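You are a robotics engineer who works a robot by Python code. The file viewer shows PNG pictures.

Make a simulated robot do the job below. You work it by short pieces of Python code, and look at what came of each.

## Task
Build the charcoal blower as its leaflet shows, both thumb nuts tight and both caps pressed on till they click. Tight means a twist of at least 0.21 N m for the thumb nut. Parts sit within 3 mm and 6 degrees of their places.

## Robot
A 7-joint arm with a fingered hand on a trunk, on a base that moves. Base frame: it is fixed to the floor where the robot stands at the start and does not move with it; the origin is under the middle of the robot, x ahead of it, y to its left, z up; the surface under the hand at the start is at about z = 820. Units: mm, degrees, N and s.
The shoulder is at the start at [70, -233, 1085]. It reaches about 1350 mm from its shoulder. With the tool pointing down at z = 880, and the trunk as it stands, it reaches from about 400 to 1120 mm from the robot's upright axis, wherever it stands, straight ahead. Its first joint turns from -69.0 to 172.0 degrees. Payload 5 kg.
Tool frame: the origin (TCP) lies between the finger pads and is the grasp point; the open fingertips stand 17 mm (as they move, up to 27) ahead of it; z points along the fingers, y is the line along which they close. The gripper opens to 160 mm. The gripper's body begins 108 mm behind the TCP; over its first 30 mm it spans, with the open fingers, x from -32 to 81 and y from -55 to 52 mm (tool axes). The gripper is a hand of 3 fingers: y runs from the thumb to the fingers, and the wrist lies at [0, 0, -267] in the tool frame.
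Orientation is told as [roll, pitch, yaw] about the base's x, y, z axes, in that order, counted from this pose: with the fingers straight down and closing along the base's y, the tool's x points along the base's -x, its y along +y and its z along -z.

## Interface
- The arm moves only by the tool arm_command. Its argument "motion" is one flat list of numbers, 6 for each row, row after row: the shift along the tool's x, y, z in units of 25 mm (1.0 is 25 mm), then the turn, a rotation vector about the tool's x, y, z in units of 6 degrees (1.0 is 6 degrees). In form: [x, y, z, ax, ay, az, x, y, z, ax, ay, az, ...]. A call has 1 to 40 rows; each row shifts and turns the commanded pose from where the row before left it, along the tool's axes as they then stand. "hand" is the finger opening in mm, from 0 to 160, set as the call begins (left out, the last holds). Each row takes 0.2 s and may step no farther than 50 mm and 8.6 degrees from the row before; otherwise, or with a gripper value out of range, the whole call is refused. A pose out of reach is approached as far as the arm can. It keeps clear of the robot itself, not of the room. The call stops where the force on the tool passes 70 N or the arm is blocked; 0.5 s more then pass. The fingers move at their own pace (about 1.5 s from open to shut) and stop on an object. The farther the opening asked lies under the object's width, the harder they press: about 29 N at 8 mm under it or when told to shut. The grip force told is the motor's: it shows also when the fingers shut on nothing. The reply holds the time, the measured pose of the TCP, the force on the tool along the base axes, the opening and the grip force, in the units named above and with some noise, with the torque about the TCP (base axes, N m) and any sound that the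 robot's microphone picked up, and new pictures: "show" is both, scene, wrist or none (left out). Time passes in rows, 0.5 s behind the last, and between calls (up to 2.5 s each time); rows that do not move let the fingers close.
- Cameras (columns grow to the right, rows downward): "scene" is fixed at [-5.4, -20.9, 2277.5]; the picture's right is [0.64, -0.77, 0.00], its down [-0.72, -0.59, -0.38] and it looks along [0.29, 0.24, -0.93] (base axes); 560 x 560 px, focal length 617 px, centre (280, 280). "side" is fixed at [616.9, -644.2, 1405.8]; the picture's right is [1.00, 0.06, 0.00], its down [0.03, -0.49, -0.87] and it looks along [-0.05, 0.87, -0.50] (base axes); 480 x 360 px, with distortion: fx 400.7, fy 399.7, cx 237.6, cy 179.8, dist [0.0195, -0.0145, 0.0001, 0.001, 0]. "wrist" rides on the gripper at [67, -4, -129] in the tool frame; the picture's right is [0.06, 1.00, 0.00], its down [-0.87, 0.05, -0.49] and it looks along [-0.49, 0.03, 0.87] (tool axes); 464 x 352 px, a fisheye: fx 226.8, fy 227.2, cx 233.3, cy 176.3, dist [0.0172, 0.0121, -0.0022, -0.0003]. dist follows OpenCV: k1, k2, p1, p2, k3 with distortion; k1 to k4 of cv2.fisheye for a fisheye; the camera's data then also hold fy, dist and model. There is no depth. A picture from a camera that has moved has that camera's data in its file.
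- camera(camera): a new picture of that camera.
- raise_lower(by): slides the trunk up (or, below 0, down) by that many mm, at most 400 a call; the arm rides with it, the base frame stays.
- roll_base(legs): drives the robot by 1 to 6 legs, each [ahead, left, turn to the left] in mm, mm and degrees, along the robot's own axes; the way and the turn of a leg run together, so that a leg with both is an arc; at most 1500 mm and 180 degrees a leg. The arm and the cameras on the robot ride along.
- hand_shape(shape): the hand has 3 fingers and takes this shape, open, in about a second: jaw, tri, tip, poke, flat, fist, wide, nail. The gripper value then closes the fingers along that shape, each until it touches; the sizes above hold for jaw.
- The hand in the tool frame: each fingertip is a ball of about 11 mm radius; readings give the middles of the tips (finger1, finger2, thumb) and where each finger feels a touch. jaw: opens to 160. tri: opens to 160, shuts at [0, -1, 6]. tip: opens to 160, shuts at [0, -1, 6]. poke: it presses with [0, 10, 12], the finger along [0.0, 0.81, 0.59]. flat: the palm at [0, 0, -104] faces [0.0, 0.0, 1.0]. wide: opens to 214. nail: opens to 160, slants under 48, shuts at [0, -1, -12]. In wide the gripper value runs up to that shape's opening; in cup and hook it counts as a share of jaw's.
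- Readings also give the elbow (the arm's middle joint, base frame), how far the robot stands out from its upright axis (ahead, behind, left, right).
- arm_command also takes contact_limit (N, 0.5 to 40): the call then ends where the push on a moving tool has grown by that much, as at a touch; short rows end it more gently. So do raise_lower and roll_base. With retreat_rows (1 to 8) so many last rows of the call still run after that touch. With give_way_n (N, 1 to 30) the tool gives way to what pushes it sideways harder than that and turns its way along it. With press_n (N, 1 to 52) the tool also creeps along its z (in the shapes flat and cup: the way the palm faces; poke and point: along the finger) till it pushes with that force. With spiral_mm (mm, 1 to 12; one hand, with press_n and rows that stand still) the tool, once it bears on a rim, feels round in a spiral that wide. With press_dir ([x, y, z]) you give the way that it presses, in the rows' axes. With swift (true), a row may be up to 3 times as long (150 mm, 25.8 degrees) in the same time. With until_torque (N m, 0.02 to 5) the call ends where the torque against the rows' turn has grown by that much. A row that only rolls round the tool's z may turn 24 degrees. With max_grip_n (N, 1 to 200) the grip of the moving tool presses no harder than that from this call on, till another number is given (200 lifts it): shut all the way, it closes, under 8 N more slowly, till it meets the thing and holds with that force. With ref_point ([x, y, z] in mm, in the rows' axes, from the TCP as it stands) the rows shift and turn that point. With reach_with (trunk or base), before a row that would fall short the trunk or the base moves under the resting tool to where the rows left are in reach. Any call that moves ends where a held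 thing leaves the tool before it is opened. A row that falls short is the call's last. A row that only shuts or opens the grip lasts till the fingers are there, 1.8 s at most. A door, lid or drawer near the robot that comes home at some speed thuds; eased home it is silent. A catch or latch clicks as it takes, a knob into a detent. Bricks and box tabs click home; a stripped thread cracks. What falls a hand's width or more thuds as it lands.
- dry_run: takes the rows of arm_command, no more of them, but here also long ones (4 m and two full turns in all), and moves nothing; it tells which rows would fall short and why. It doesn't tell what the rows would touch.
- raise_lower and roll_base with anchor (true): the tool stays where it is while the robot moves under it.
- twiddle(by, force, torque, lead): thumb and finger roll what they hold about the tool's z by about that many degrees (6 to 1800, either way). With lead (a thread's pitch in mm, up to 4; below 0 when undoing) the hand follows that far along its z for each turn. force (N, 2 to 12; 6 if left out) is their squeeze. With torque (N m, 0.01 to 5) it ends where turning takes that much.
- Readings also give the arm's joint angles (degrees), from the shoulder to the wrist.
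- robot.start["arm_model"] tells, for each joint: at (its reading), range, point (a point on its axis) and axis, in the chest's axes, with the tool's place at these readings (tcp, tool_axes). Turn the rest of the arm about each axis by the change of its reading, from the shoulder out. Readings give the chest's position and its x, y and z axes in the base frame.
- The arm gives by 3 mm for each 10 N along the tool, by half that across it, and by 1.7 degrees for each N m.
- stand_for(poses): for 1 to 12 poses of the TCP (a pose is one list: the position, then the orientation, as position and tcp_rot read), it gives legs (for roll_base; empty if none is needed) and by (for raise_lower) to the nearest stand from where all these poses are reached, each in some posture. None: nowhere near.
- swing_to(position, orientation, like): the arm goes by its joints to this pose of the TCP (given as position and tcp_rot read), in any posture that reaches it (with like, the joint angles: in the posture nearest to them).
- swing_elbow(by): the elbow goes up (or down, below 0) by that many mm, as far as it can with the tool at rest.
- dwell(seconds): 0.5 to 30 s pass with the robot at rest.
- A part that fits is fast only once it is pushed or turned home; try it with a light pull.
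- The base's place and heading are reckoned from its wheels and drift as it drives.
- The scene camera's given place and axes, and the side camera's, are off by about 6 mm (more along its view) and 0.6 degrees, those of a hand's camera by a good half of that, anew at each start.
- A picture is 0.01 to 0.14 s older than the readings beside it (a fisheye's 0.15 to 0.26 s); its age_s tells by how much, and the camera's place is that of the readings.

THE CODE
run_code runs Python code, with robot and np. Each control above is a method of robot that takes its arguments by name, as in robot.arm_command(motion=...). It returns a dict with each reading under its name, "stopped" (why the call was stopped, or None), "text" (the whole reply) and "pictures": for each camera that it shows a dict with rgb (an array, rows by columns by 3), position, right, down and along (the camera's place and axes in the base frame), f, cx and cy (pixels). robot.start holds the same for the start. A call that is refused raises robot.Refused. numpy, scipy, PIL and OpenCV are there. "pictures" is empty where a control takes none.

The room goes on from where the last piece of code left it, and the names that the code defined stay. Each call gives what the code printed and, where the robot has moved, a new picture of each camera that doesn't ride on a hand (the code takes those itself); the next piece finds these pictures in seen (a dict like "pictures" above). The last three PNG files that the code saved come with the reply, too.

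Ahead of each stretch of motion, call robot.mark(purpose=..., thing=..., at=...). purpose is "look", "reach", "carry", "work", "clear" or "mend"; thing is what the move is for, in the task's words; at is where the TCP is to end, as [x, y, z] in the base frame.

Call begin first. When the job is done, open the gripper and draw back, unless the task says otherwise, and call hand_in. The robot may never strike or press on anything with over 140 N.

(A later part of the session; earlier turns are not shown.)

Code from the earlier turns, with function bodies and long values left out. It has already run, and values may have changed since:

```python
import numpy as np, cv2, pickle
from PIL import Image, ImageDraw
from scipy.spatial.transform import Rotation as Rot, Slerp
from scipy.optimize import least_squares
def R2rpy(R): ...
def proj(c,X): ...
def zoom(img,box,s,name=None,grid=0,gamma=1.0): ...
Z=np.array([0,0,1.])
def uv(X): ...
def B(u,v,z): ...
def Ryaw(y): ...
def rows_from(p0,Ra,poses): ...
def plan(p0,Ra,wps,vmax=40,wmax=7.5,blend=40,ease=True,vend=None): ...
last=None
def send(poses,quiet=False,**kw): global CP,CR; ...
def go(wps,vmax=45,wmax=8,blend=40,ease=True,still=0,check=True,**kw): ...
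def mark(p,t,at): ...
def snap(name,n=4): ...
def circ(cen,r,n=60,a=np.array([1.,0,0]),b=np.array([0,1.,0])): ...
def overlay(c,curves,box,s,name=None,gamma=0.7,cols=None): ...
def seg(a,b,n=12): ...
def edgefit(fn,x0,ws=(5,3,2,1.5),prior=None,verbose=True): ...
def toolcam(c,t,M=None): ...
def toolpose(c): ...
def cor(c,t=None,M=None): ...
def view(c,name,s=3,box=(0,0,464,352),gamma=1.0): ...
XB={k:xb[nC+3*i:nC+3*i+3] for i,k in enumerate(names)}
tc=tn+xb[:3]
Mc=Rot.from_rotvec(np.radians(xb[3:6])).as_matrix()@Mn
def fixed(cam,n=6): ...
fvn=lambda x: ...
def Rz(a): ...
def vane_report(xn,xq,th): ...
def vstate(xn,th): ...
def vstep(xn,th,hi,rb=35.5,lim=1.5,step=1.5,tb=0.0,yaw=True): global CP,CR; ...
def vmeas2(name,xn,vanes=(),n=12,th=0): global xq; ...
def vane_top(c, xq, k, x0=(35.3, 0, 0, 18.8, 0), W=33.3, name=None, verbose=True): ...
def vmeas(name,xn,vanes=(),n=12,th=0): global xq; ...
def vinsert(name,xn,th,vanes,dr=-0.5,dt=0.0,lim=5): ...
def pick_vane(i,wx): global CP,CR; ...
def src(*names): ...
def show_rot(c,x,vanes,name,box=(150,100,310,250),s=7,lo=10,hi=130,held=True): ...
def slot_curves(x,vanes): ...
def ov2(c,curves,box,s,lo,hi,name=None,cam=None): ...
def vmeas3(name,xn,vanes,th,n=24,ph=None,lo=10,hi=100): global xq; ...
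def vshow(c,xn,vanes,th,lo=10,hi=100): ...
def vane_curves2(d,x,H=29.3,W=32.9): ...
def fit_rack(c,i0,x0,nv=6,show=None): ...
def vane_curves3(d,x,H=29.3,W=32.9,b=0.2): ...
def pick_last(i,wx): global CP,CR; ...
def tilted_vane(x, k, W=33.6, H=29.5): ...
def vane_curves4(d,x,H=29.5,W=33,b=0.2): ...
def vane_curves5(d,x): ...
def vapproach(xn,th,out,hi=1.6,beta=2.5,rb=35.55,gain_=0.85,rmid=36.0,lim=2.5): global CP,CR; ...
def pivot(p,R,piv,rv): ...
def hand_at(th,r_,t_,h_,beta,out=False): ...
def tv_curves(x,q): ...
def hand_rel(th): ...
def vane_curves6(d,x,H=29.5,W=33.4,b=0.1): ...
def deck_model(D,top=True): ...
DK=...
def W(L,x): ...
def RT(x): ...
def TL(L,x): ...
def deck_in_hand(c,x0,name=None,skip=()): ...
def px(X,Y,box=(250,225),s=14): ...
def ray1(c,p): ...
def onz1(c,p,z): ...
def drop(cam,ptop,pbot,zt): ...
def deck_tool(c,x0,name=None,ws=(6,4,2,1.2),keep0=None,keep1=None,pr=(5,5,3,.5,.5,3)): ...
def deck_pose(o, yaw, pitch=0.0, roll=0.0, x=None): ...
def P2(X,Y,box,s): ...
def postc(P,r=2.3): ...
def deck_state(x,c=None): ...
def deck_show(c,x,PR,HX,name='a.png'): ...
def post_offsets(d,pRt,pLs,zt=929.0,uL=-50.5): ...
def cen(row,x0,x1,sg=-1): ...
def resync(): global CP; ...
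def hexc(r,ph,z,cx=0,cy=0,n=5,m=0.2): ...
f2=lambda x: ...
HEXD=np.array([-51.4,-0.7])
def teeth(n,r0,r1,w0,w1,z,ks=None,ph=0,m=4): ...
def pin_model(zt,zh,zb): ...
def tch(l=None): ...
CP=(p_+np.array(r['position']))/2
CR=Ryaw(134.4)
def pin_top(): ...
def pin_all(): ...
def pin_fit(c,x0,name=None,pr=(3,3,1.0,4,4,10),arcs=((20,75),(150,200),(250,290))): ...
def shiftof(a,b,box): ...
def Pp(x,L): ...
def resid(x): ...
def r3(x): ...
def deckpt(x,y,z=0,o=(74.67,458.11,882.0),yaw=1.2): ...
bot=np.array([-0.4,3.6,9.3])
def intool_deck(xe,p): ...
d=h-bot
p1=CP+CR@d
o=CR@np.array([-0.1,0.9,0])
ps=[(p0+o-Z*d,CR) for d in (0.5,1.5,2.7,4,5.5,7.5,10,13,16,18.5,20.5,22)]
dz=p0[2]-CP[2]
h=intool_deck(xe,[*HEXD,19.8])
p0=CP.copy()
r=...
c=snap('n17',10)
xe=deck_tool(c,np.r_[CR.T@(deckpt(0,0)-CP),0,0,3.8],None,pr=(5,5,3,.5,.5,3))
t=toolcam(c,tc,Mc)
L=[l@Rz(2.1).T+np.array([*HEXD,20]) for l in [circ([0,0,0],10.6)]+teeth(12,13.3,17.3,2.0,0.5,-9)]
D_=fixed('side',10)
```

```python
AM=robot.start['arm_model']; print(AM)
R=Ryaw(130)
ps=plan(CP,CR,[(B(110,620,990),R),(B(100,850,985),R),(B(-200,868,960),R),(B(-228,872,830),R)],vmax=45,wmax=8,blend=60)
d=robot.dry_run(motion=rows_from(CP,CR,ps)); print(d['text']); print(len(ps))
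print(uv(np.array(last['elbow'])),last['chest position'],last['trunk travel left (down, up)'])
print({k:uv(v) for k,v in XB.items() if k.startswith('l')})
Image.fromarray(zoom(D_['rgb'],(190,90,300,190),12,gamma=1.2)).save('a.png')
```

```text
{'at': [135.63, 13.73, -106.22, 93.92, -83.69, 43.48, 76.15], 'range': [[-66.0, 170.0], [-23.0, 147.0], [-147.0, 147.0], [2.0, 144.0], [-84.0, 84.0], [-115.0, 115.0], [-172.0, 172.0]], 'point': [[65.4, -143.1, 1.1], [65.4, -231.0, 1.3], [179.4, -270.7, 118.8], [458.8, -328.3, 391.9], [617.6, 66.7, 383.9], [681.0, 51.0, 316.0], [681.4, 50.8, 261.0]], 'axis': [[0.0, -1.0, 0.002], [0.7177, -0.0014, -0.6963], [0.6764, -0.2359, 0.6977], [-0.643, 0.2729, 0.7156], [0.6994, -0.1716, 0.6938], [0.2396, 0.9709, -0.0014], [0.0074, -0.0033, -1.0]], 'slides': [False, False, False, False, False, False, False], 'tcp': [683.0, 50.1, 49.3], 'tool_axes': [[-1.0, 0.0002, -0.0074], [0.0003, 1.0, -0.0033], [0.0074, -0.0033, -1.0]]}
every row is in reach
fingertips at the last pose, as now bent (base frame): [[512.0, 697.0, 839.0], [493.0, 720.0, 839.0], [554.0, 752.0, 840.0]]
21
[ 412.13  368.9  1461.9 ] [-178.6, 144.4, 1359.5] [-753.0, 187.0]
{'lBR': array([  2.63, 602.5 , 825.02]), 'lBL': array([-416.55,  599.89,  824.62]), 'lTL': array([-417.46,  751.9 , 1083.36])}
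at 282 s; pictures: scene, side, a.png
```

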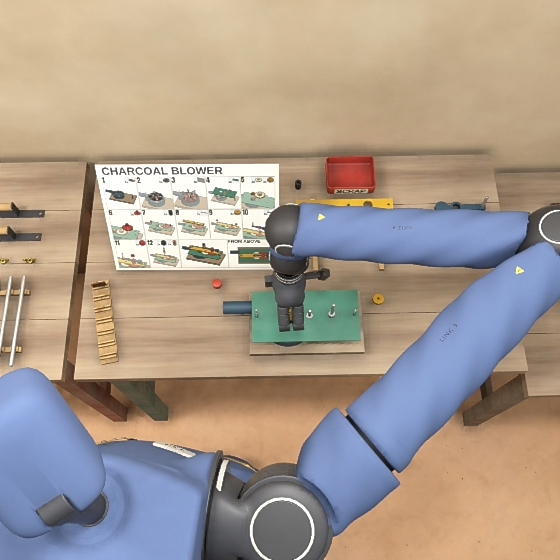

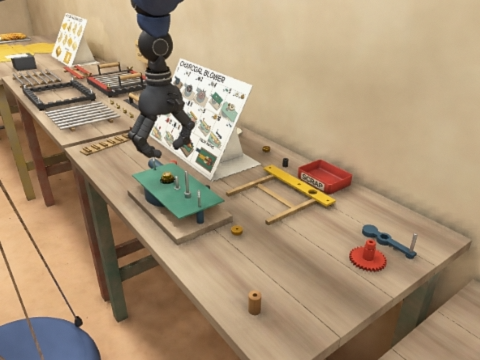

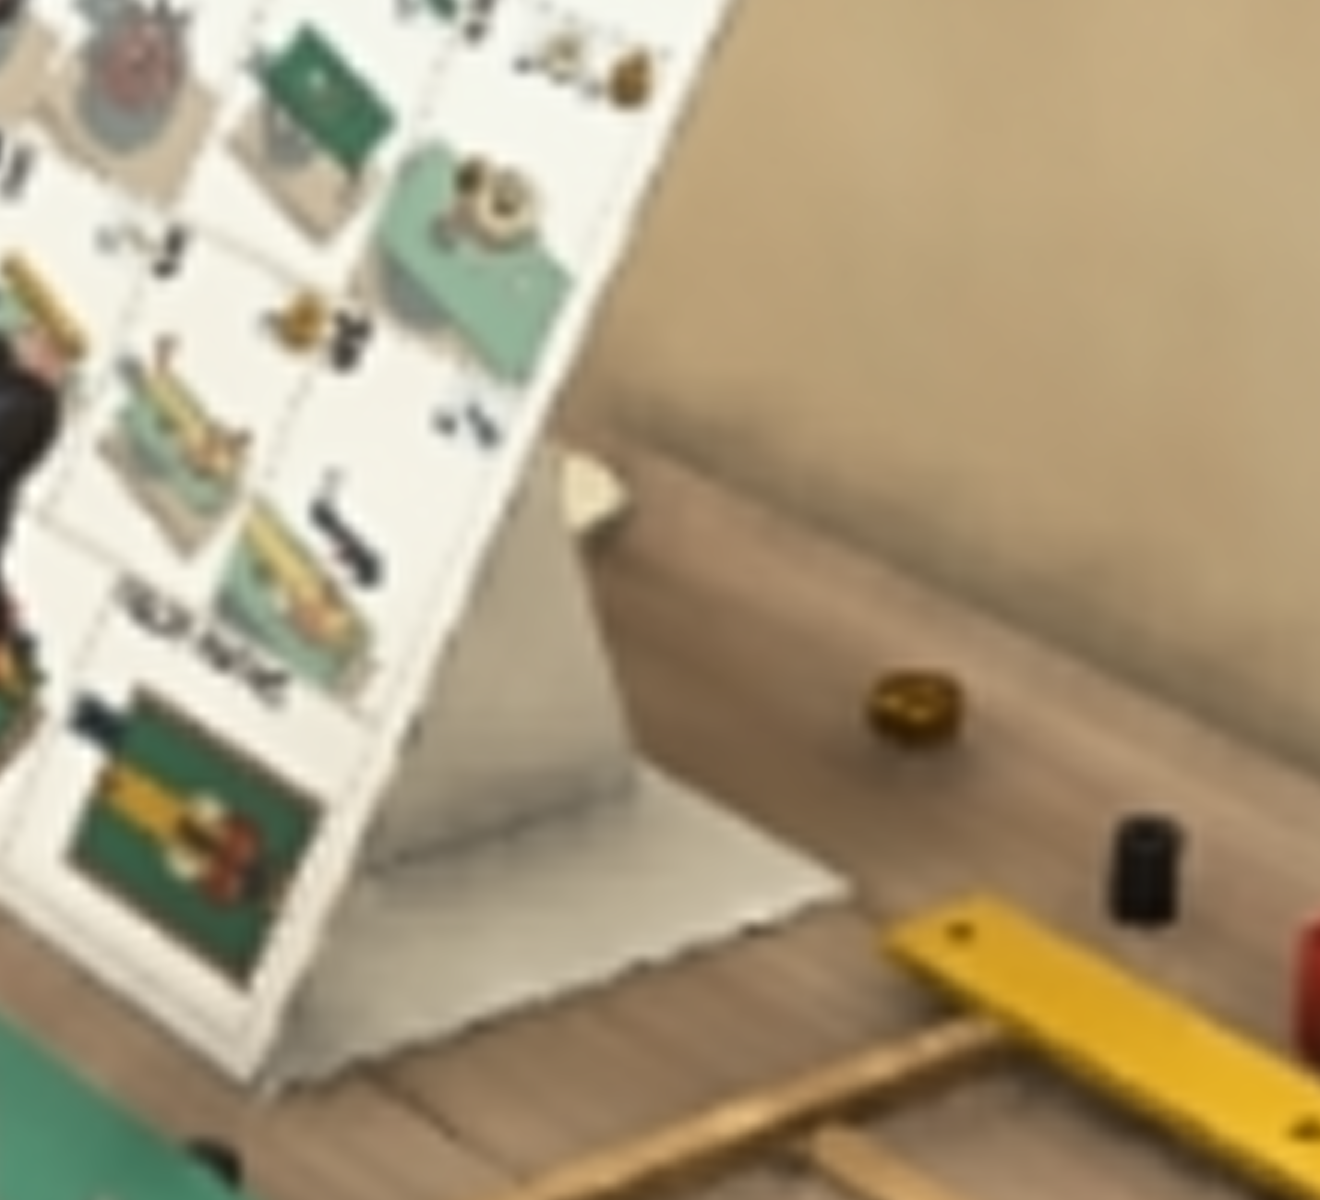

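```python
def FK(q,l=None,dz=0):
    l=last if l is None else l
    Cp=np.array(l['chest position'])+Z*dz; Ca=np.array(l['chest axes']).T
    Rr=np.eye(3); tt=np.zeros(3); P=[]
    for i in range(7):
        a=np.array(AM['axis'][i]); p=np.array(AM['point'][i]); P.append(Rr@p+tt)
        Q=Rot.from_rotvec(a/np.linalg.norm(a)*np.radians(q[i]-AM['at'][i])).as_matrix()
        tt=Rr@(p-Q@p)+tt; Rr=Rr@Q
    P.append(Rr@np.array(AM['tcp'])+tt)
    return np.array(P)@Ca.T+Cp, Ca@Rr@np.array(AM['tool_axes']).T
P,Rt=FK(last['joint angles']); print(np.array([uv(p) for p in P]),R2rpy(Rt))
def IK(p,R,q0,fix=None,dz=0):
    lo,hi=np.array(AM['range']).T
    def f(q):
        P,Rt=FK(q,dz=dz); o=np.r_[P[-1]-p,np.degrees(Rot.from_matrix(Rt@R.T).as_rotvec())*3,(q-q0)*0.01]
        return o if fix is None else np.r_[o,(q[fix[0]]-fix[1])]
    s=least_squares(f,np.clip(q0,lo+.1,hi-.1),bounds=(lo,hi)); return s.x,np.abs(s.fun[:6]).max()
EDGE=seg(B(-417.5,752,1083.4),B(2,754.5,1083.4),80)
def clear(q,dz=0):
    P,_=FK(q,dz=dz); out=[]
    for a,b in ((3,4),(4,5),(5,6)):
        S=seg(P[a],P[b],60); D=np.linalg.norm(S[:,None]-EDGE[None],axis=2); i=np.unravel_index(D.argmin(),D.shape); out.append((round(D.min()),round(i[0]/59,2)))
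    return out,P
q0=np.array(last['joint angles'])
for dz in (0,150):
  q=q0.copy()
  for p in (B(110,620,990),B(100,850,985),B(-200,868,960),B(-228,872,828)):
    q,e=IK(p,Ryaw(130),q,dz=dz); o,P=clear(q,dz); print(dz,uv(p),np.round(q),round(e,1),o,'elbow',np.round(uv(P[3])),'w5',np.round(uv(P[4])))
  for q3 in (-140,-125,-110,-95,-80):
    q2,e=IK(p,Ryaw(130),q,(2,q3),dz=dz); o,P=clear(q2,dz); print('   ',np.round(q2),round(e,1),o,'elbow',np.round(uv(P[3])),'w5',np.round(uv(P[4])))
```

```text
[[ -75.24    2.12 1359.76]
 [  12.07   -8.07 1359.6 ]
 [ 140.     96.49 1392.47]
 [ 416.85  369.83 1460.38]
 [  22.02  460.55 1329.24]
 [  21.89  457.99 1235.06]
 [  22.1   458.15 1180.06]
 [  22.79  458.77  968.35]] [ -0.15   0.21 134.45]
0 [110. 620. 990.] [ 107.   44. -116.  112.  -73.    6.  -32.] 0.0 [(320, np.float64(1.0)), (245, np.float64(1.0)), (209, np.float64(1.0))] elbow [ 425.  358. 1471.] w5 [ 105.  611. 1350.]
0 [100. 850. 985.] [ 103.   25. -119.   73.  -71.   18.  -50.] 0.0 [(279, np.float64(1.0)), (217, np.float64(1.0)), (178, np.float64(1.0))] elbow [ 280.  476. 1462.] w5 [  78.  831. 1341.]
0 [-200.  868.  960.] [  99.    3. -115.   63.  -72.   18.  -36.] 0.0 [(250, np.float64(1.0)), (184, np.float64(1.0)), (145, np.float64(1.0))] elbow [  68.  548. 1428.] w5 [-217.  844. 1316.]
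0 [-228.  872.  828.] [  90.   -2. -118.   54.  -66.   16.  -37.] 0.0 [(136, np.float64(0.88)), (118, np.float64(0.83)), (119, np.float64(0.2))] elbow [  20.  554. 1339.] w5 [-243.  851. 1185.]
    [  98.   -7. -140.   60.  -46.   30.  -21.] 0.0 [(119, np.float64(1.0)), (110, np.float64(0.49)), (119, np.float64(0.2))] elbow [ -20.  552. 1410.] w5 [-244.  827. 1176.]
    [  92.   -4. -125.   56.  -61.   21.  -33.] 0.0 [(132, np.float64(0.93)), (117, np.float64(0.73)), (119, np.float64(0.2))] elbow [  11.  555. 1362.] w5 [-246.  844. 1183.]
    [  86.   -1. -110.   52.  -72.    9.  -42.] 0.0 [(137, np.float64(0.81)), (119, np.float64(0.97)), (119, np.float64(0.2))] elbow [  29.  552. 1312.] w5 [-238.  861. 1188.]
    [ 81.  -0. -95.  49. -80.  -4. -48.] 0.0 [(130, np.float64(0.71)), (119, np.float64(1.0)), (119, np.float64(0.2))] elbow [  35.  546. 1264.] w5 [-223.  876. 1189.]
    [ 76.   0. -84.  48. -84. -14. -51.] 2.8 [(118, np.float64(0.68)), (117, np.float64(1.0)), (116, np.float64(0.17))] elbow [  41.  539. 1231.] w5 [-206.  883. 1185.]
150 [110. 620. 990.] [  97.   42. -121.  107.  -63.   -2.  -34.] 0.0 [(318, np.float64(1.0)), (245, np.float64(1.0)), (209, np.float64(1.0))] elbow [ 411.  388. 1542.] w5 [ 112.  623. 1351.]
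150 [100. 850. 985.] [  94.   23. -122.   68.  -63.   14.  -50.] 0.0 [(284, np.float64(1.0)), (217, np.float64(1.0)), (178, np.float64(1.0))] elbow [ 264.  495. 1524.] w5 [  83.  835. 1343.]
150 [-200.  868.  960.] [  89.    0. -118.   56.  -65.   14.  -38.] 0.0 [(254, np.float64(1.0)), (184, np.float64(1.0)), (145, np.float64(1.0))] elbow [  45.  553. 1480.] w5 [-214.  850. 1318.]
150 [-228.  872.  828.] [  79.   -8. -124.   39.  -60.   16.  -42.] 0.0 [(139, np.float64(0.92)), (119, np.float64(0.85)), (119, np.float64(0.2))] elbow [ -34.  538. 1380.] w5 [-245.  852. 1185.]
    [  83.  -10. -140.   45.  -47.   27.  -29.] 0.0 [(125, np.float64(1.0)), (113, np.float64(0.58)), (119, np.float64(0.2))] elbow [ -49.  544. 1418.] w5 [-248.  834. 1179.]
    [  79.   -8. -125.   40.  -59.   17.  -41.] 0.0 [(138, np.float64(0.92)), (118, np.float64(0.83)), (119, np.float64(0.2))] elbow [ -35.  538. 1382.] w5 [-246.  851. 1185.]
    [  74.   -7. -110.   35.  -67.    5.  -52.] 0.0 [(144, np.float64(0.85)), (119, np.float64(1.0)), (119, np.float64(0.2))] elbow [ -29.  530. 1350.] w5 [-235.  867. 1189.]
    [ 71.  -7. -95.  31. -72.  -8. -60.] 0.0 [(142, np.float64(0.8)), (119, np.float64(1.0)), (119, np.float64(0.2))] elbow [ -28.  521. 1322.] w5 [-217.  878. 1188.]
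    [ 67.  -6. -80.  29. -75. -21. -67.] 0.0 [(134, np.float64(0.75)), (119, np.float64(1.0)), (119, np.float64(0.2))] elbow [ -28.  512. 1299.] w5 [-196.  886. 1182.]
at 282 s; pictures: none, as the robot has not moved
```

```python
mark('reach','cream gear',B(-228,872,830))
r=go([(B(125,620,985),Ryaw(112)),(B(115,850,935),Ryaw(55)),(B(0,872,915),Ryaw(40)),(B(-205,870,900),Ryaw(40))],vmax=45,blend=70,still=2)
c=snap('g1',10); view(c,'a.png',3)
```

```text
t=286.3 uv=[-205.13  869.78  895.5 ] rot=[0.1, 0.1, 40.2] F=[-0.5, 0.3, 0.2] T=[0.0, -0.05, -0.02] w=42.5 g=0.0 stop=None
   tips [[15.1, 33.0, -12.4], [-14.4, 32.2, -12.2], [-0.2, -34.2, -13.2]] J [92.7, 2.2, -111.8, 60.1, -72.2, 12.9, 52.0] ['mean force: [0.18, 0.42, -0.32]', "joints allow a turn about the tool's z of: [120.0, -240.0]"]
   meas-cmd [-0.13 -0.22 -4.5 ] [0.01 0.14 0.2 ]
at 286 s; pictures: scene, side, a.png
```

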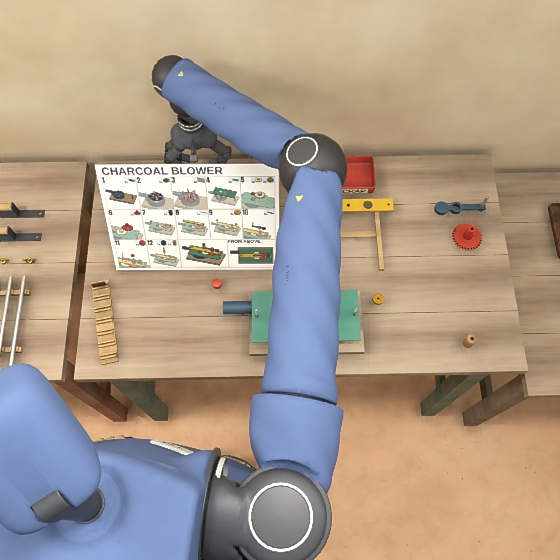

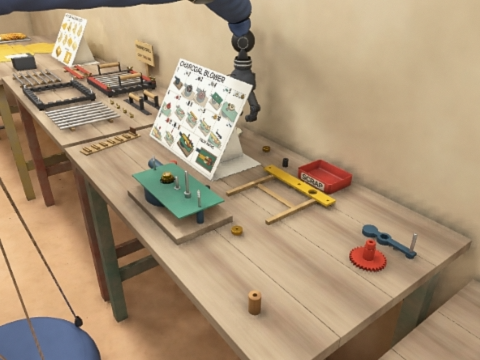

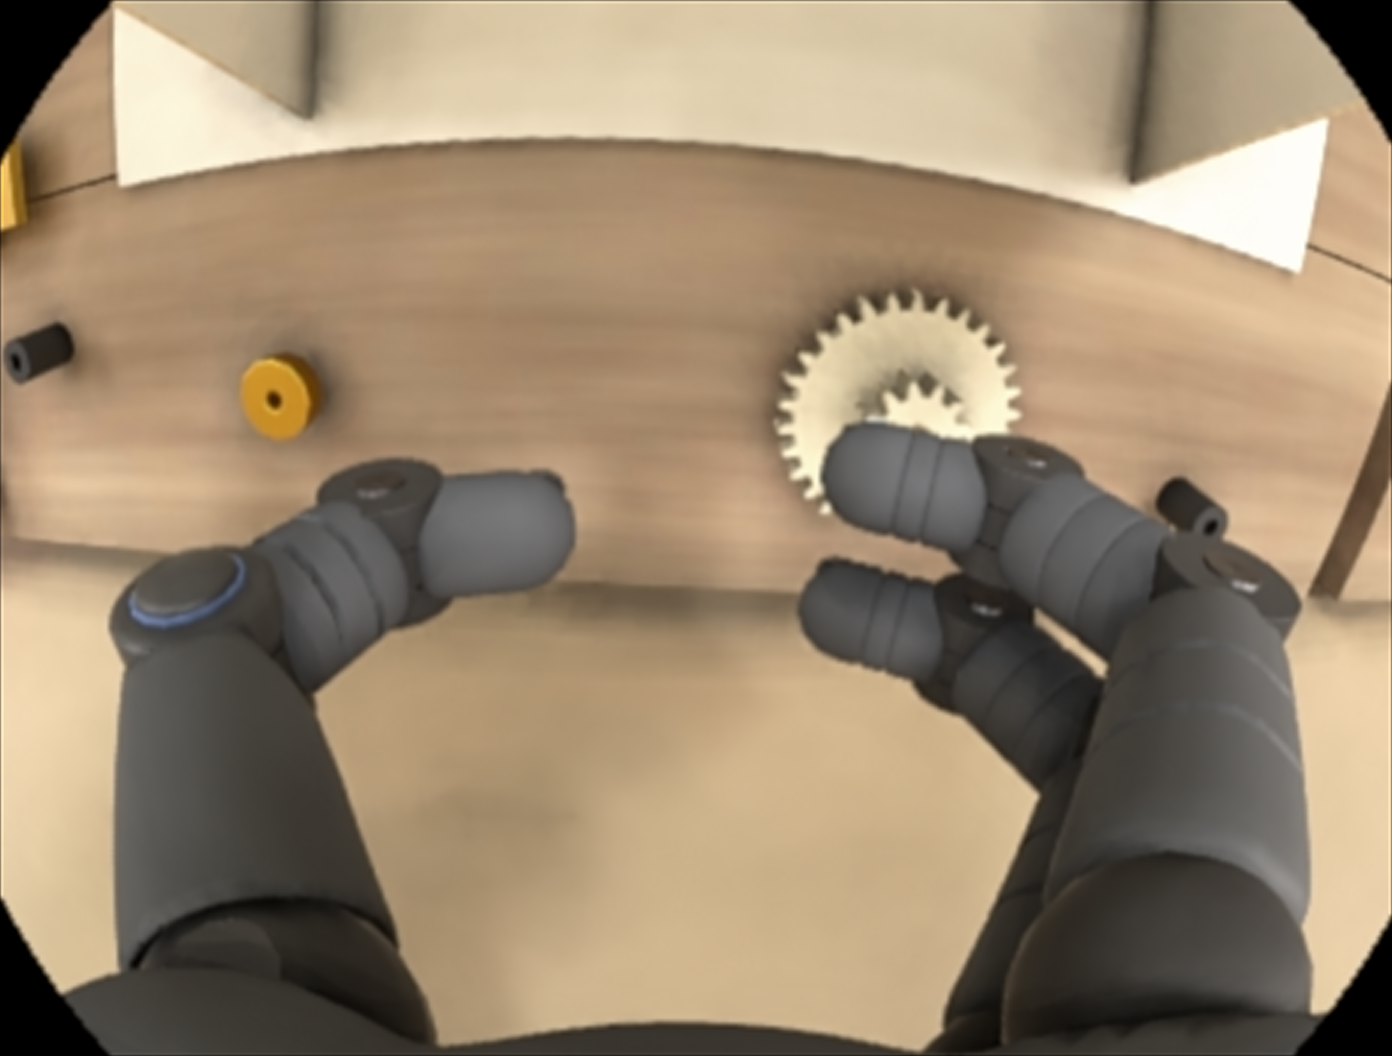

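```python
cam=cor(c); print(uv(toolpose(c)[0]))
def at(cam,X,Y,z,s=3,box=(0,0)): return uv(onz1(cam,P2(X,Y,box,s),z))
for nm,X,Y,z in (('gear top edge',915,292,829),('gear left',775,425,829),('gear right',1023,400,829),('sp2 top',1210,523,843),('sp2 base',1177,497,821),('nut2',274,400,831),('sp1 top',17,361,843),('wall',700,592,821),('wall',100,545,821),('base',640,140,825),('small top',915,381,839)):
    print(nm,at(cam,X,Y,z))
view(c,'a.png',12,(250,85,350,185))
```

```text
[-205.09  870.78  895.62]
gear top edge [-264.93  831.29  829.  ]
gear left [-229.59  875.24  829.  ]
gear right [-306.39  858.9   829.  ]
sp2 top [-389.39  888.11  843.  ]
sp2 base [-389.64  888.8   821.  ]
nut2 [-69.1  873.41 831.  ]
sp1 top [ 48.4  851.94 843.  ]
wall [-212.26  941.01  821.  ]
wall [ 56.91 944.1  821.  ]
base [-185.55  796.94  825.  ]
small top [-266.06  854.84  839.  ]
at 286 s; pictures: a.png
```

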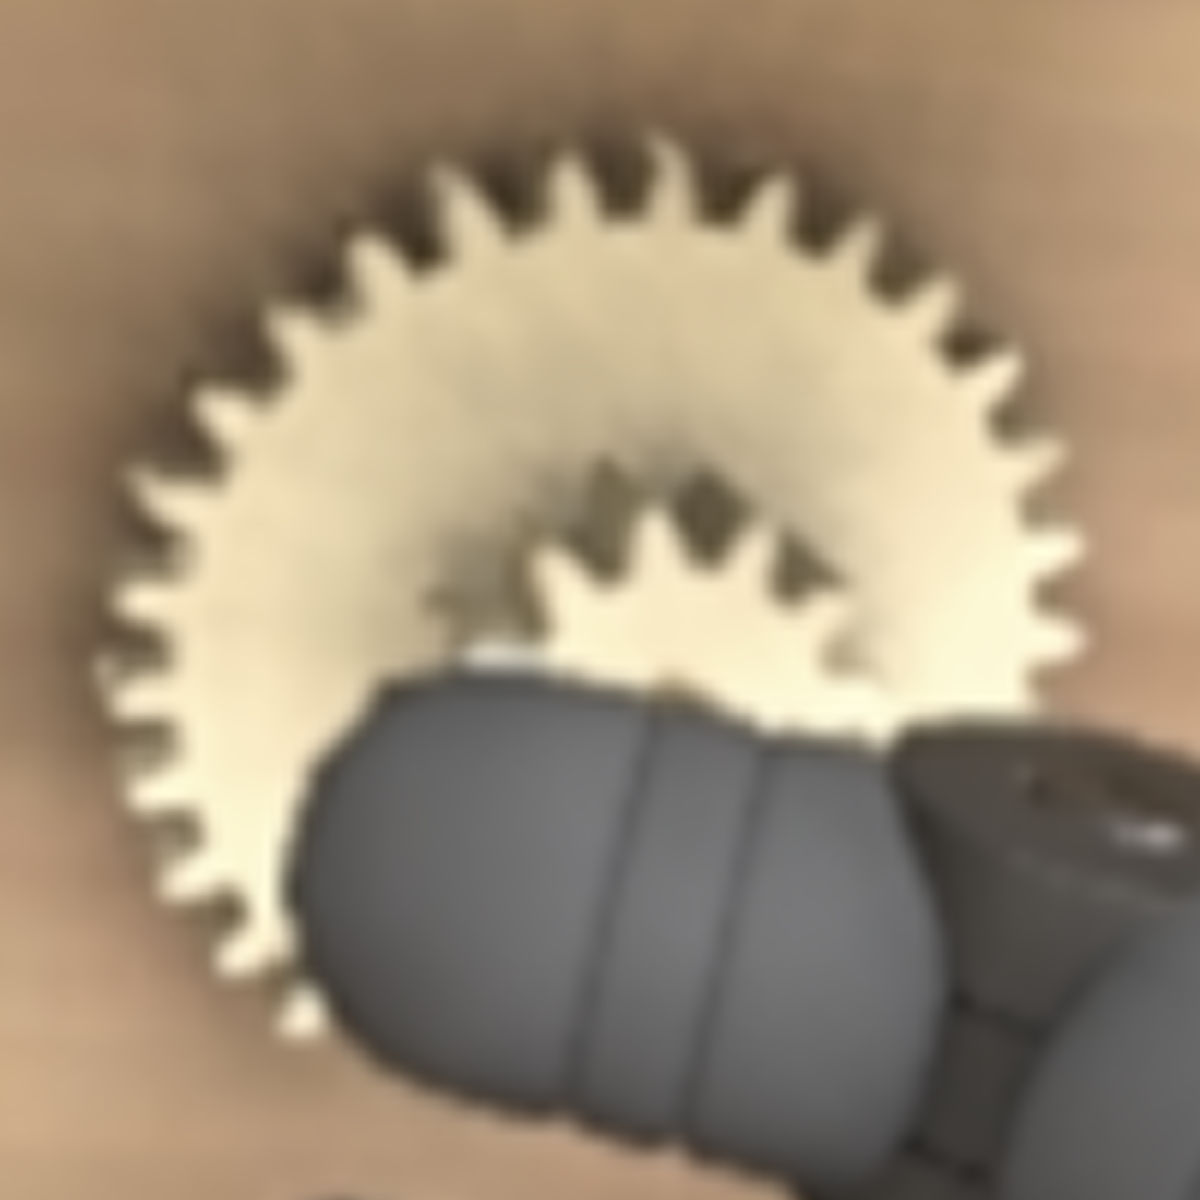

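```python
bx=(250,85,350,185)
tp=[(285,1030),(222,968),(165,890),(130,800),(112,710),(112,603),(130,487),(192,403),(268,315),(355,240),(447,185),(567,155),(672,150),(787,177),(875,222),(955,278),(1020,352),(1062,445),(1085,545),(1085,640)]
Q=np.array([uv(onz1(cam,P2(*p_,bx,12),830)) for p_ in tp])[:,:2]
def fg(x): a=np.radians(x[3]-np.arange(len(Q))*360/x[4]); return (np.c_[x[0]+x[2]*np.cos(a),x[1]+x[2]*np.sin(a)]-Q).ravel()
s=least_squares(fg,[-268,870,39,60,30]); print(s.x,np.abs(s.fun).mean()); GC=s.x[:2]
sp=[(535,547),(655,507),(768,520),(850,602)]
Qs=np.array([uv(onz1(cam,P2(*p_,bx,12),839)) for p_ in sp])[:,:2]; print(np.hypot(*(Qs-GC).T),np.degrees(np.arctan2(*(Qs-GC).T[::-1])))
```

```text
[-268.2   869.85   38.62   58.13   29.94] 0.25751276006710455
[15.39 15.07 16.07 16.64] [ -45.45  -80.06 -111.82 -144.57]
at 286 s; pictures: none, as the robot has not moved
```

```python
R=Ryaw(35); tg=B(-268.2,869.5,868)-R[:,1]*1.5
mark('reach','cream gear',tg-Z*38)
r=go([(B(-255,870,888),Ryaw(37)),(tg,R)],vmax=25,blend=15,still=3)
c=snap('g2',10); view(c,'a.png',8,(150,80,320,230)); print(uv(toolpose(c)[0]))
```

```text
t=288.0 uv=[-266.7   868.76  865.8 ] rot=[0.0, 0.2, 35.0] F=[0.2, -0.3, -0.3] T=[0.0, -0.01, 0.0] w=42.5 g=0.0 stop=None
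   tips [[15.1, 33.0, -12.4], [-14.4, 32.2, -12.2], [-0.2, -34.2, -13.2]] J [89.4, -3.7, -111.0, 53.8, -72.4, 11.5, 57.3] ['mean force: [-0.62, -0.03, -0.38]', "joints allow a turn about the tool's z of: [120.0, -250.0]"]
   meas-cmd [ 0.01 -0.63 -2.2 ] [-0.11  0.16  0.  ]
[-267.07  867.77  864.12]
at 288 s; pictures: scene, side, a.png
```

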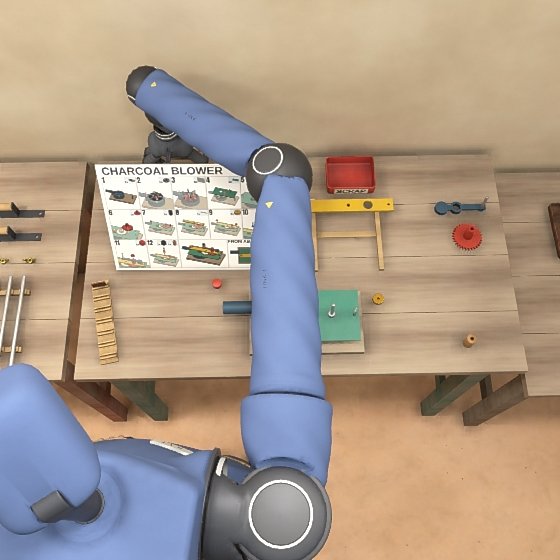

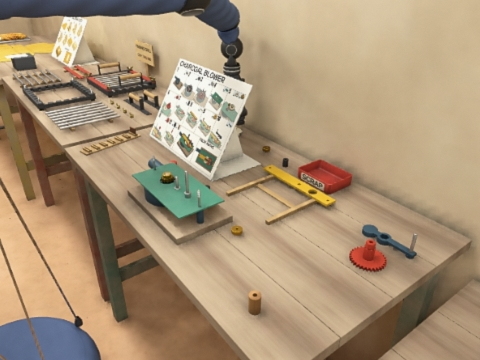

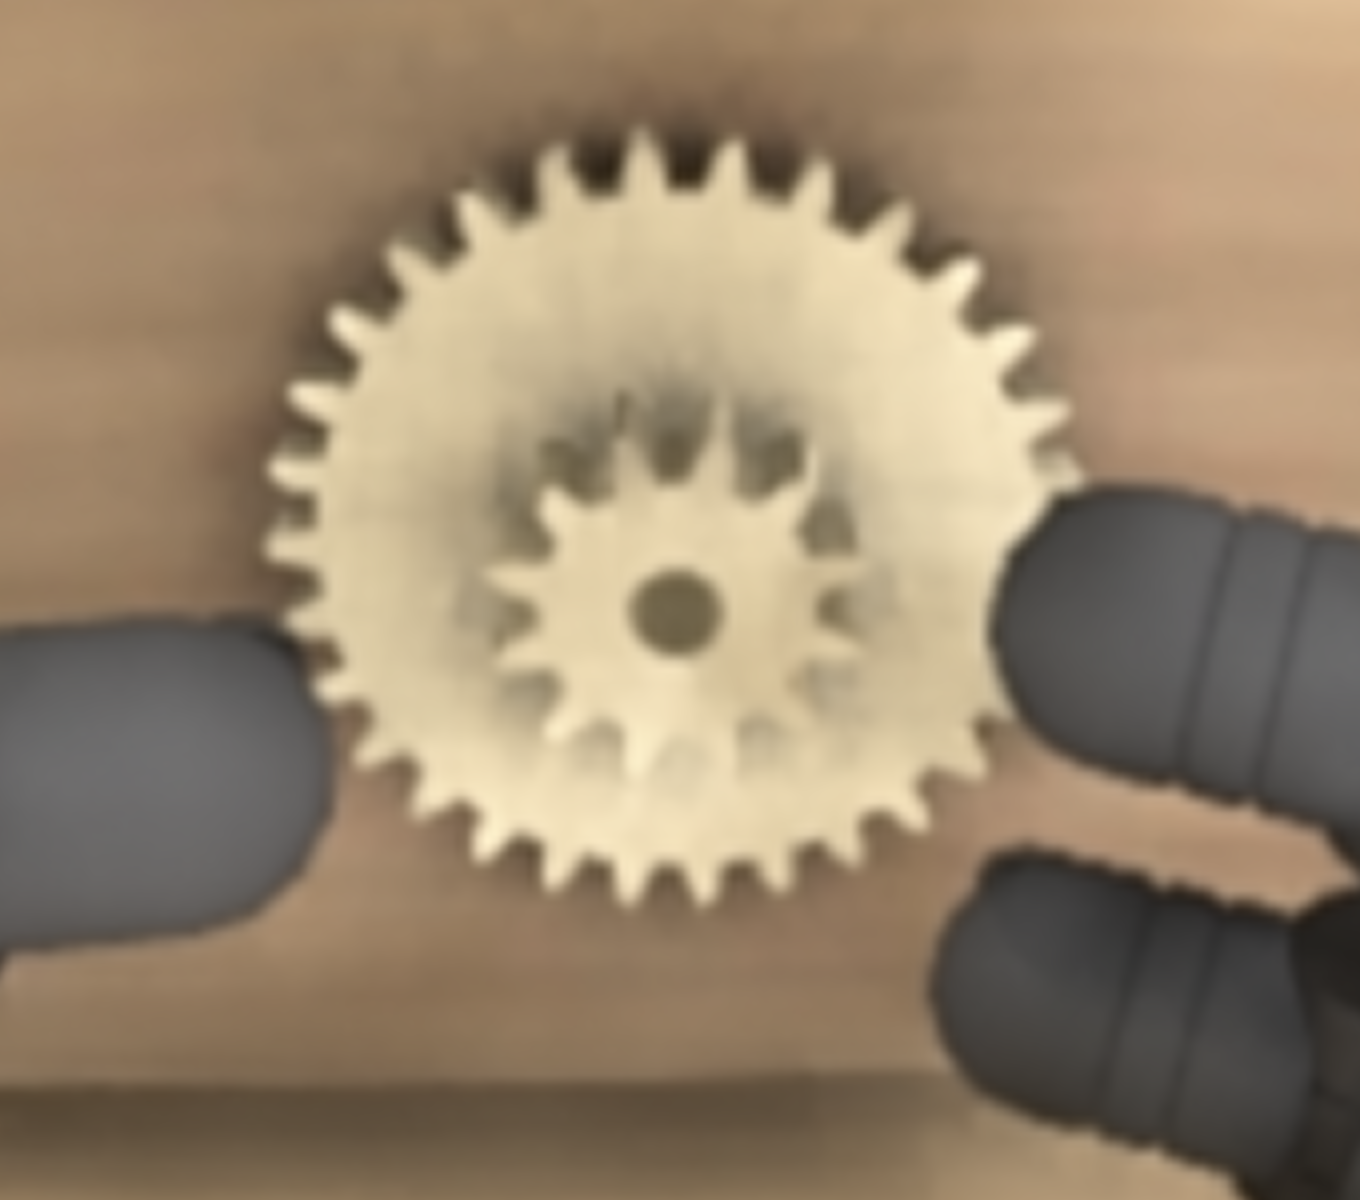

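```python
bx=(150,80,320,230); t=toolcam(c,tc,Mc)
tp=[(310,690),(283,622),(262,547),(265,467),(290,388),(330,312),(387,245),(460,193),(548,150),(642,135),(738,140),(825,163),(907,207),(978,262),(1035,330),(1072,408)]
tp2=[(1012,715),(985,778),(925,830),(857,868),(782,893),(705,908),(627,908),(550,892),(478,862),(412,818),(355,765)]
sp=[(487,573),(543,487),(625,437),(722,437),(812,485),(865,565),(860,650),None,None,(638,775),(548,740),(497,660)]
def rs(x):
    cx,cy,z,ph,ph2,dh,rs_=x; o=[]
    X=np.r_[cx,cy,z,0,0,0]; Pq=lambda L: proj(t,np.array(L)@RT(X).T+X[:3])[0]
    for k,p_ in list(enumerate(tp))+[(19+i,p_) for i,p_ in enumerate(tp2)]:
        a=np.radians(ph-12*(k-9)); o+=list(Pq([[RB*np.cos(a),RB*np.sin(a),-dh]])-P2(*p_,bx,8))
    for k,p_ in enumerate(sp):
        if p_ is None: continue
        a=np.radians(ph2-30*(k-2)); o+=list(Pq([[rs_*np.cos(a),rs_*np.sin(a),0]])-P2(*p_,bx,8))
    o+=list(2*(Pq([[0,0,0]])-P2(676,613,bx,8)))
    return o
for RB in (38.4,38.8,39.2):
    s=least_squares(rs,[0,1,25,8,15,10,17]); print(RB,s.x,np.abs(s.fun).mean())
X=np.r_[s.x[:3],0,0,0]
xh=edgefit(lambda x:[(t,l) for l in TL([circ([x[0],x[1],0],x[2],24)],X)],[0,0,4.2],ws=(2,1.2))
```

```text
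38.4 [-0.04  2.84 19.98  7.96 19.77 13.08 16.29] 0.270261540092865
38.8 [-0.7   2.89 21.45  7.96 19.77 13.22 16.46] 0.27026154444925715
39.2 [-1.36  2.93 22.92  7.96 19.77 13.35 16.63] 0.2702615307168393
fit [-0.02  0.06  3.94] sd [0.07 0.07 0.05] n 24 med|r| 0.06
at 288 s; pictures: none, as the robot has not moved
```

```python
gc=CP+CR@np.array([-0.7,2.9,21.5+13])   # wheel's top centre, in commanded coordinates
print(uv(gc))
R=Ryaw(39.8); R=Rot.from_rotvec(np.radians(-2.5)*R[:,0]).as_matrix()@R
tg=gc-R@np.array([0,0.9,-1.2]); print(uv(tg))
mark('reach','cream gear',tg)
ps=plan(CP,CR,[(tg+Z*16,R),(tg+Z*5,R)],vmax=10,wmax=4,blend=5)
r=send(ps+[ps[-1]],hand=40,max_grip_n=26)
p0=CP.copy(); r=send([(p0-Z*d,CR) for d in (1.5,3,4.2,5.4,6.6,7.8,9,10.2)],contact_limit=2.5); tch()
if r['stopped']: resync()
print(uv(CP)); c=snap('g3',8); view(c,'a.png',8,(150,80,320,230))
```

```text
[-269.54  870.31  833.5 ]
[-268.69  870.31  832.26]
t=289.4 uv=[-270.25  869.47  832.4 ] rot=[2.7, 0.2, 39.7] F=[0.1, 0.0, -0.2] T=[0.0, -0.02, -0.02] w=40.7 g=0.0 stop=None
   tips [[14.3, 31.7, -12.4], [-14.6, 30.9, -12.4], [-0.2, -31.8, -13.6]] J [88.1, -3.1, -112.8, 53.7, -68.1, 13.0, 52.7] ["joints allow a turn about the tool's z of: [130.0, -250.0]"]
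   meas-cmd [-1.55 -0.84 -4.86] [ 0.03  0.28 -0.1 ]
t=291.3 uv=[-269.84  868.88  828.4 ] rot=[2.7, 0.2, 39.7] F=[0.8, 0.6, 1.2] T=[-0.04, 0.0, 0.01] w=40.7 g=0.1 stop=stopped in row 7: the force on the tool changed by as much as was asked; the commanded pose now lies on the row's line, as far along as the tool got
   tips [[14.3, 31.7, -12.4], [-14.6, 30.9, -12.4], [-0.2, -31.8, -13.6]] J [87.6, -3.2, -112.9, 53.4, -67.9, 12.8, 52.5] ['touch: [-, -, [0.1, -32.9, -1.9]]', "joints allow a turn about the tool's z of: [130.0, -250.0]", "stopped in row 7: the force on the tool changed by as much as was asked; the commanded pose now lies on the row's line, as far along as the tool got"]
   meas-cmd [-1.14 -1.44  1.34] [ 0.03  0.28 -0.1 ]
 | - | - | at [0.1, -32.9, -1.9] d[0.3, -1.1, 11.7] r11.8 el84
[-268.69  870.31  827.79]
at 291 s; pictures: scene, side, a.png
```

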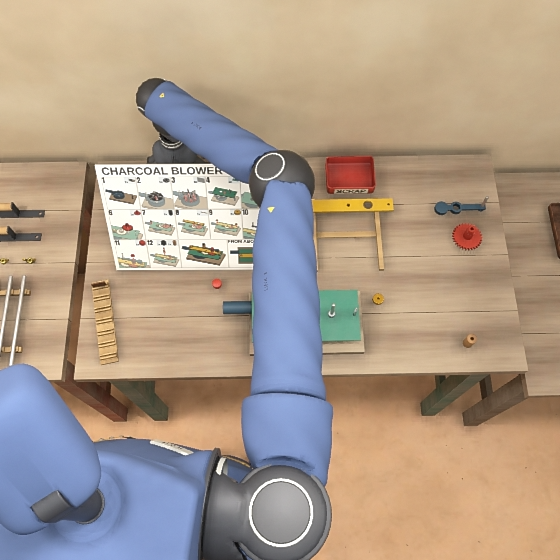

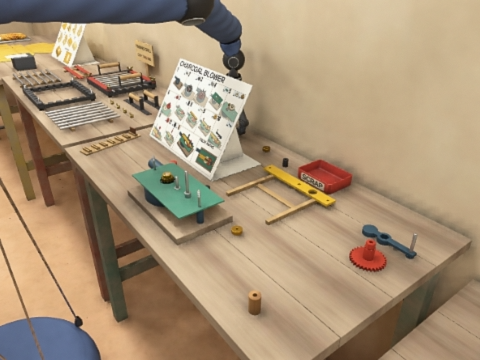

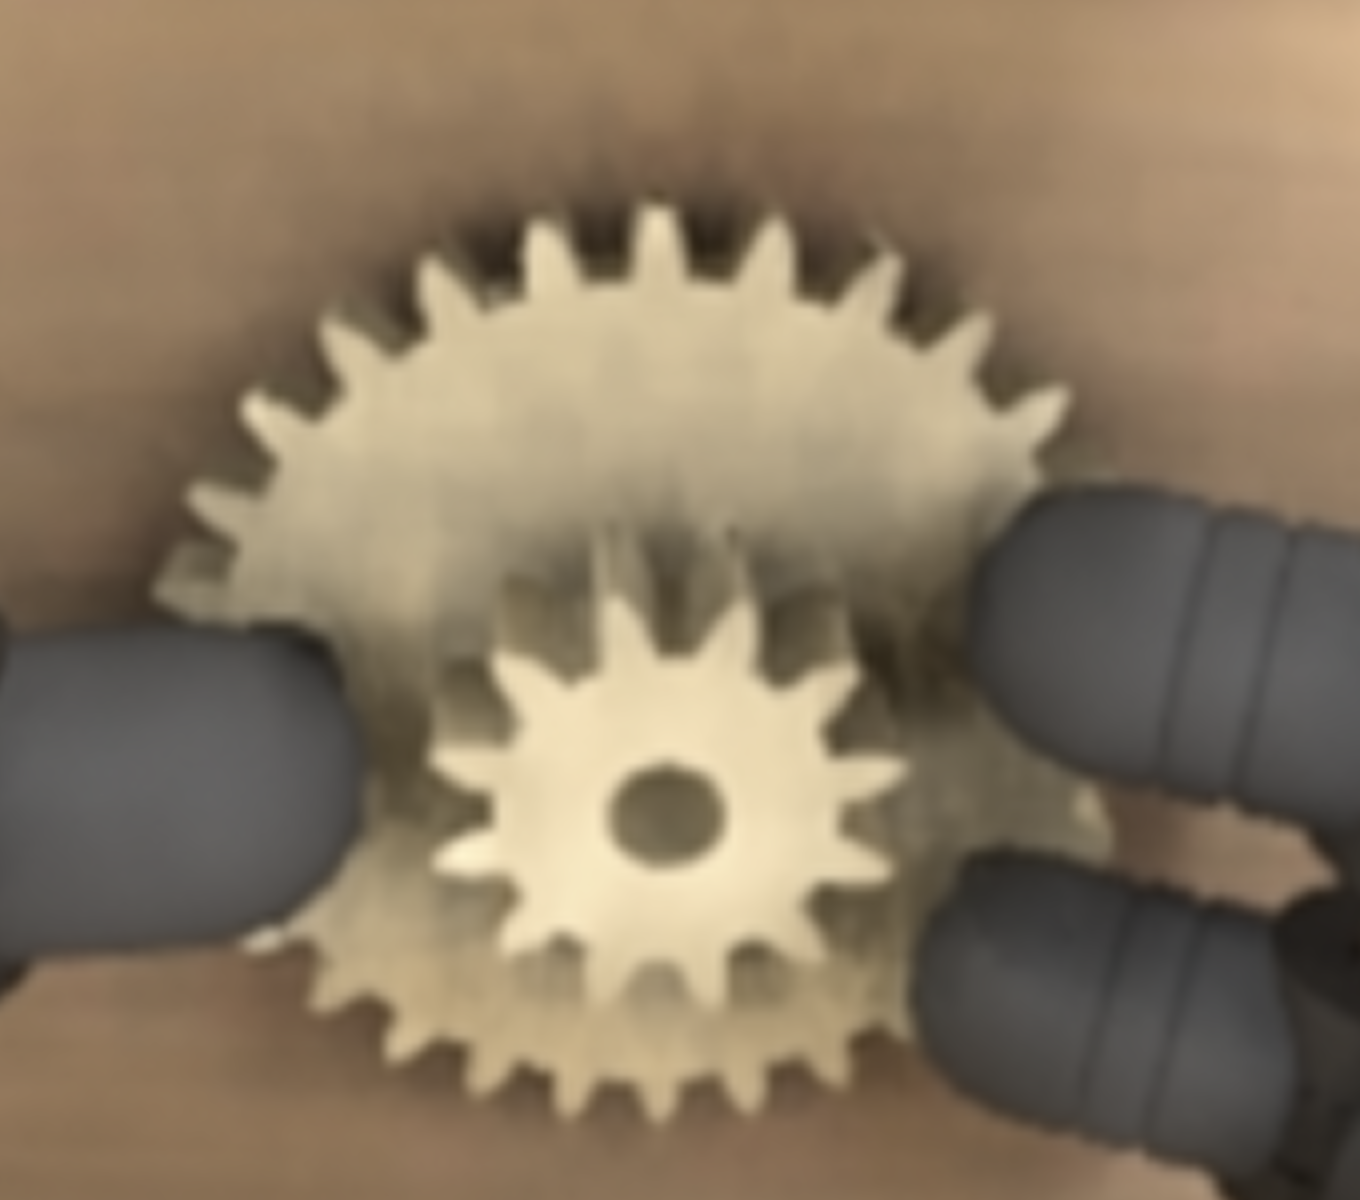

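```python
r=send([(CP,CR)]*4,hand=0,press_n=3); tch(); resync(); print(uv(CP))
mark('carry','cream gear',B(75,458,893))
p0=CP.copy(); r=send([(p0+Z*d,CR) for d in (2,6,12,20,24,24,24)]); tch()
c=snap('g4',10); view(c,'a.png',8,(150,80,320,230))
```

```text
t=293.6 uv=[-270.04  869.57  825.6 ] rot=[2.5, 0.3, 39.7] F=[-1.2, 0.1, 3.8] T=[-0.09, -0.05, -0.03] w=21.8 g=25.7 stop=None
   tips [[14.2, 19.6, -12.0], [-14.5, 19.9, -13.5], [0.1, -23.9, -14.0]] J [87.5, -3.4, -113.0, 53.0, -68.0, 12.8, 52.4] ['mean force: [-0.95, -0.14, 3.05]', 'touch: [[10.2, 13.9, -5.4], [-13.1, 12.9, -13.3], [-1.6, -16.8, -8.4]]', "joints allow a turn about the tool's z of: [130.0, -250.0]"]
   meas-cmd [-1.35 -0.75 -2.19] [-0.19  0.23 -0.1 ]
 | at [10.2, 13.9, -5.4] d[-4.0, -5.7, 6.6] r9.6 el43 | at [-13.1, 12.9, -13.3] d[1.4, -7.0, 0.2] r7.1 el2 | at [-1.6, -16.8, -8.4] d[-1.7, 7.1, 5.6] r9.2 el37
[-268.69  870.31  826.52]
t=295.1 uv=[-270.77  870.42  848.6 ] rot=[2.6, 0.1, 39.8] F=[1.3, -0.4, -0.6] T=[-0.03, 0.01, -0.03] w=21.0 g=25.8 stop=None
   tips [[14.2, 19.6, -12.0], [-14.5, 19.9, -13.5], [0.1, -23.9, -14.0]] J [88.9, -2.7, -111.9, 54.6, -69.1, 12.9, 52.9] ['mean force: [-0.14, 0.1, -0.56]', 'touch: [[9.7, 14.3, -4.7], [-13.7, 13.7, -12.8], [-1.3, -16.0, -8.3]]', "joints allow a turn about the tool's z of: [130.0, -250.0]"]
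   meas-cmd [-2.07  0.11 -1.92] [ 0.01  0.14 -0.  ]
 | at [9.7, 14.3, -4.7] d[-4.5, -5.3, 7.3] r10.1 el46 | at [-13.7, 13.7, -12.8] d[0.8, -6.2, 0.7] r6.3 el6 | at [-1.3, -16.0, -8.3] d[-1.4, 7.9, 5.7] r9.8 el35
at 295 s; pictures: scene, side, a.png
```

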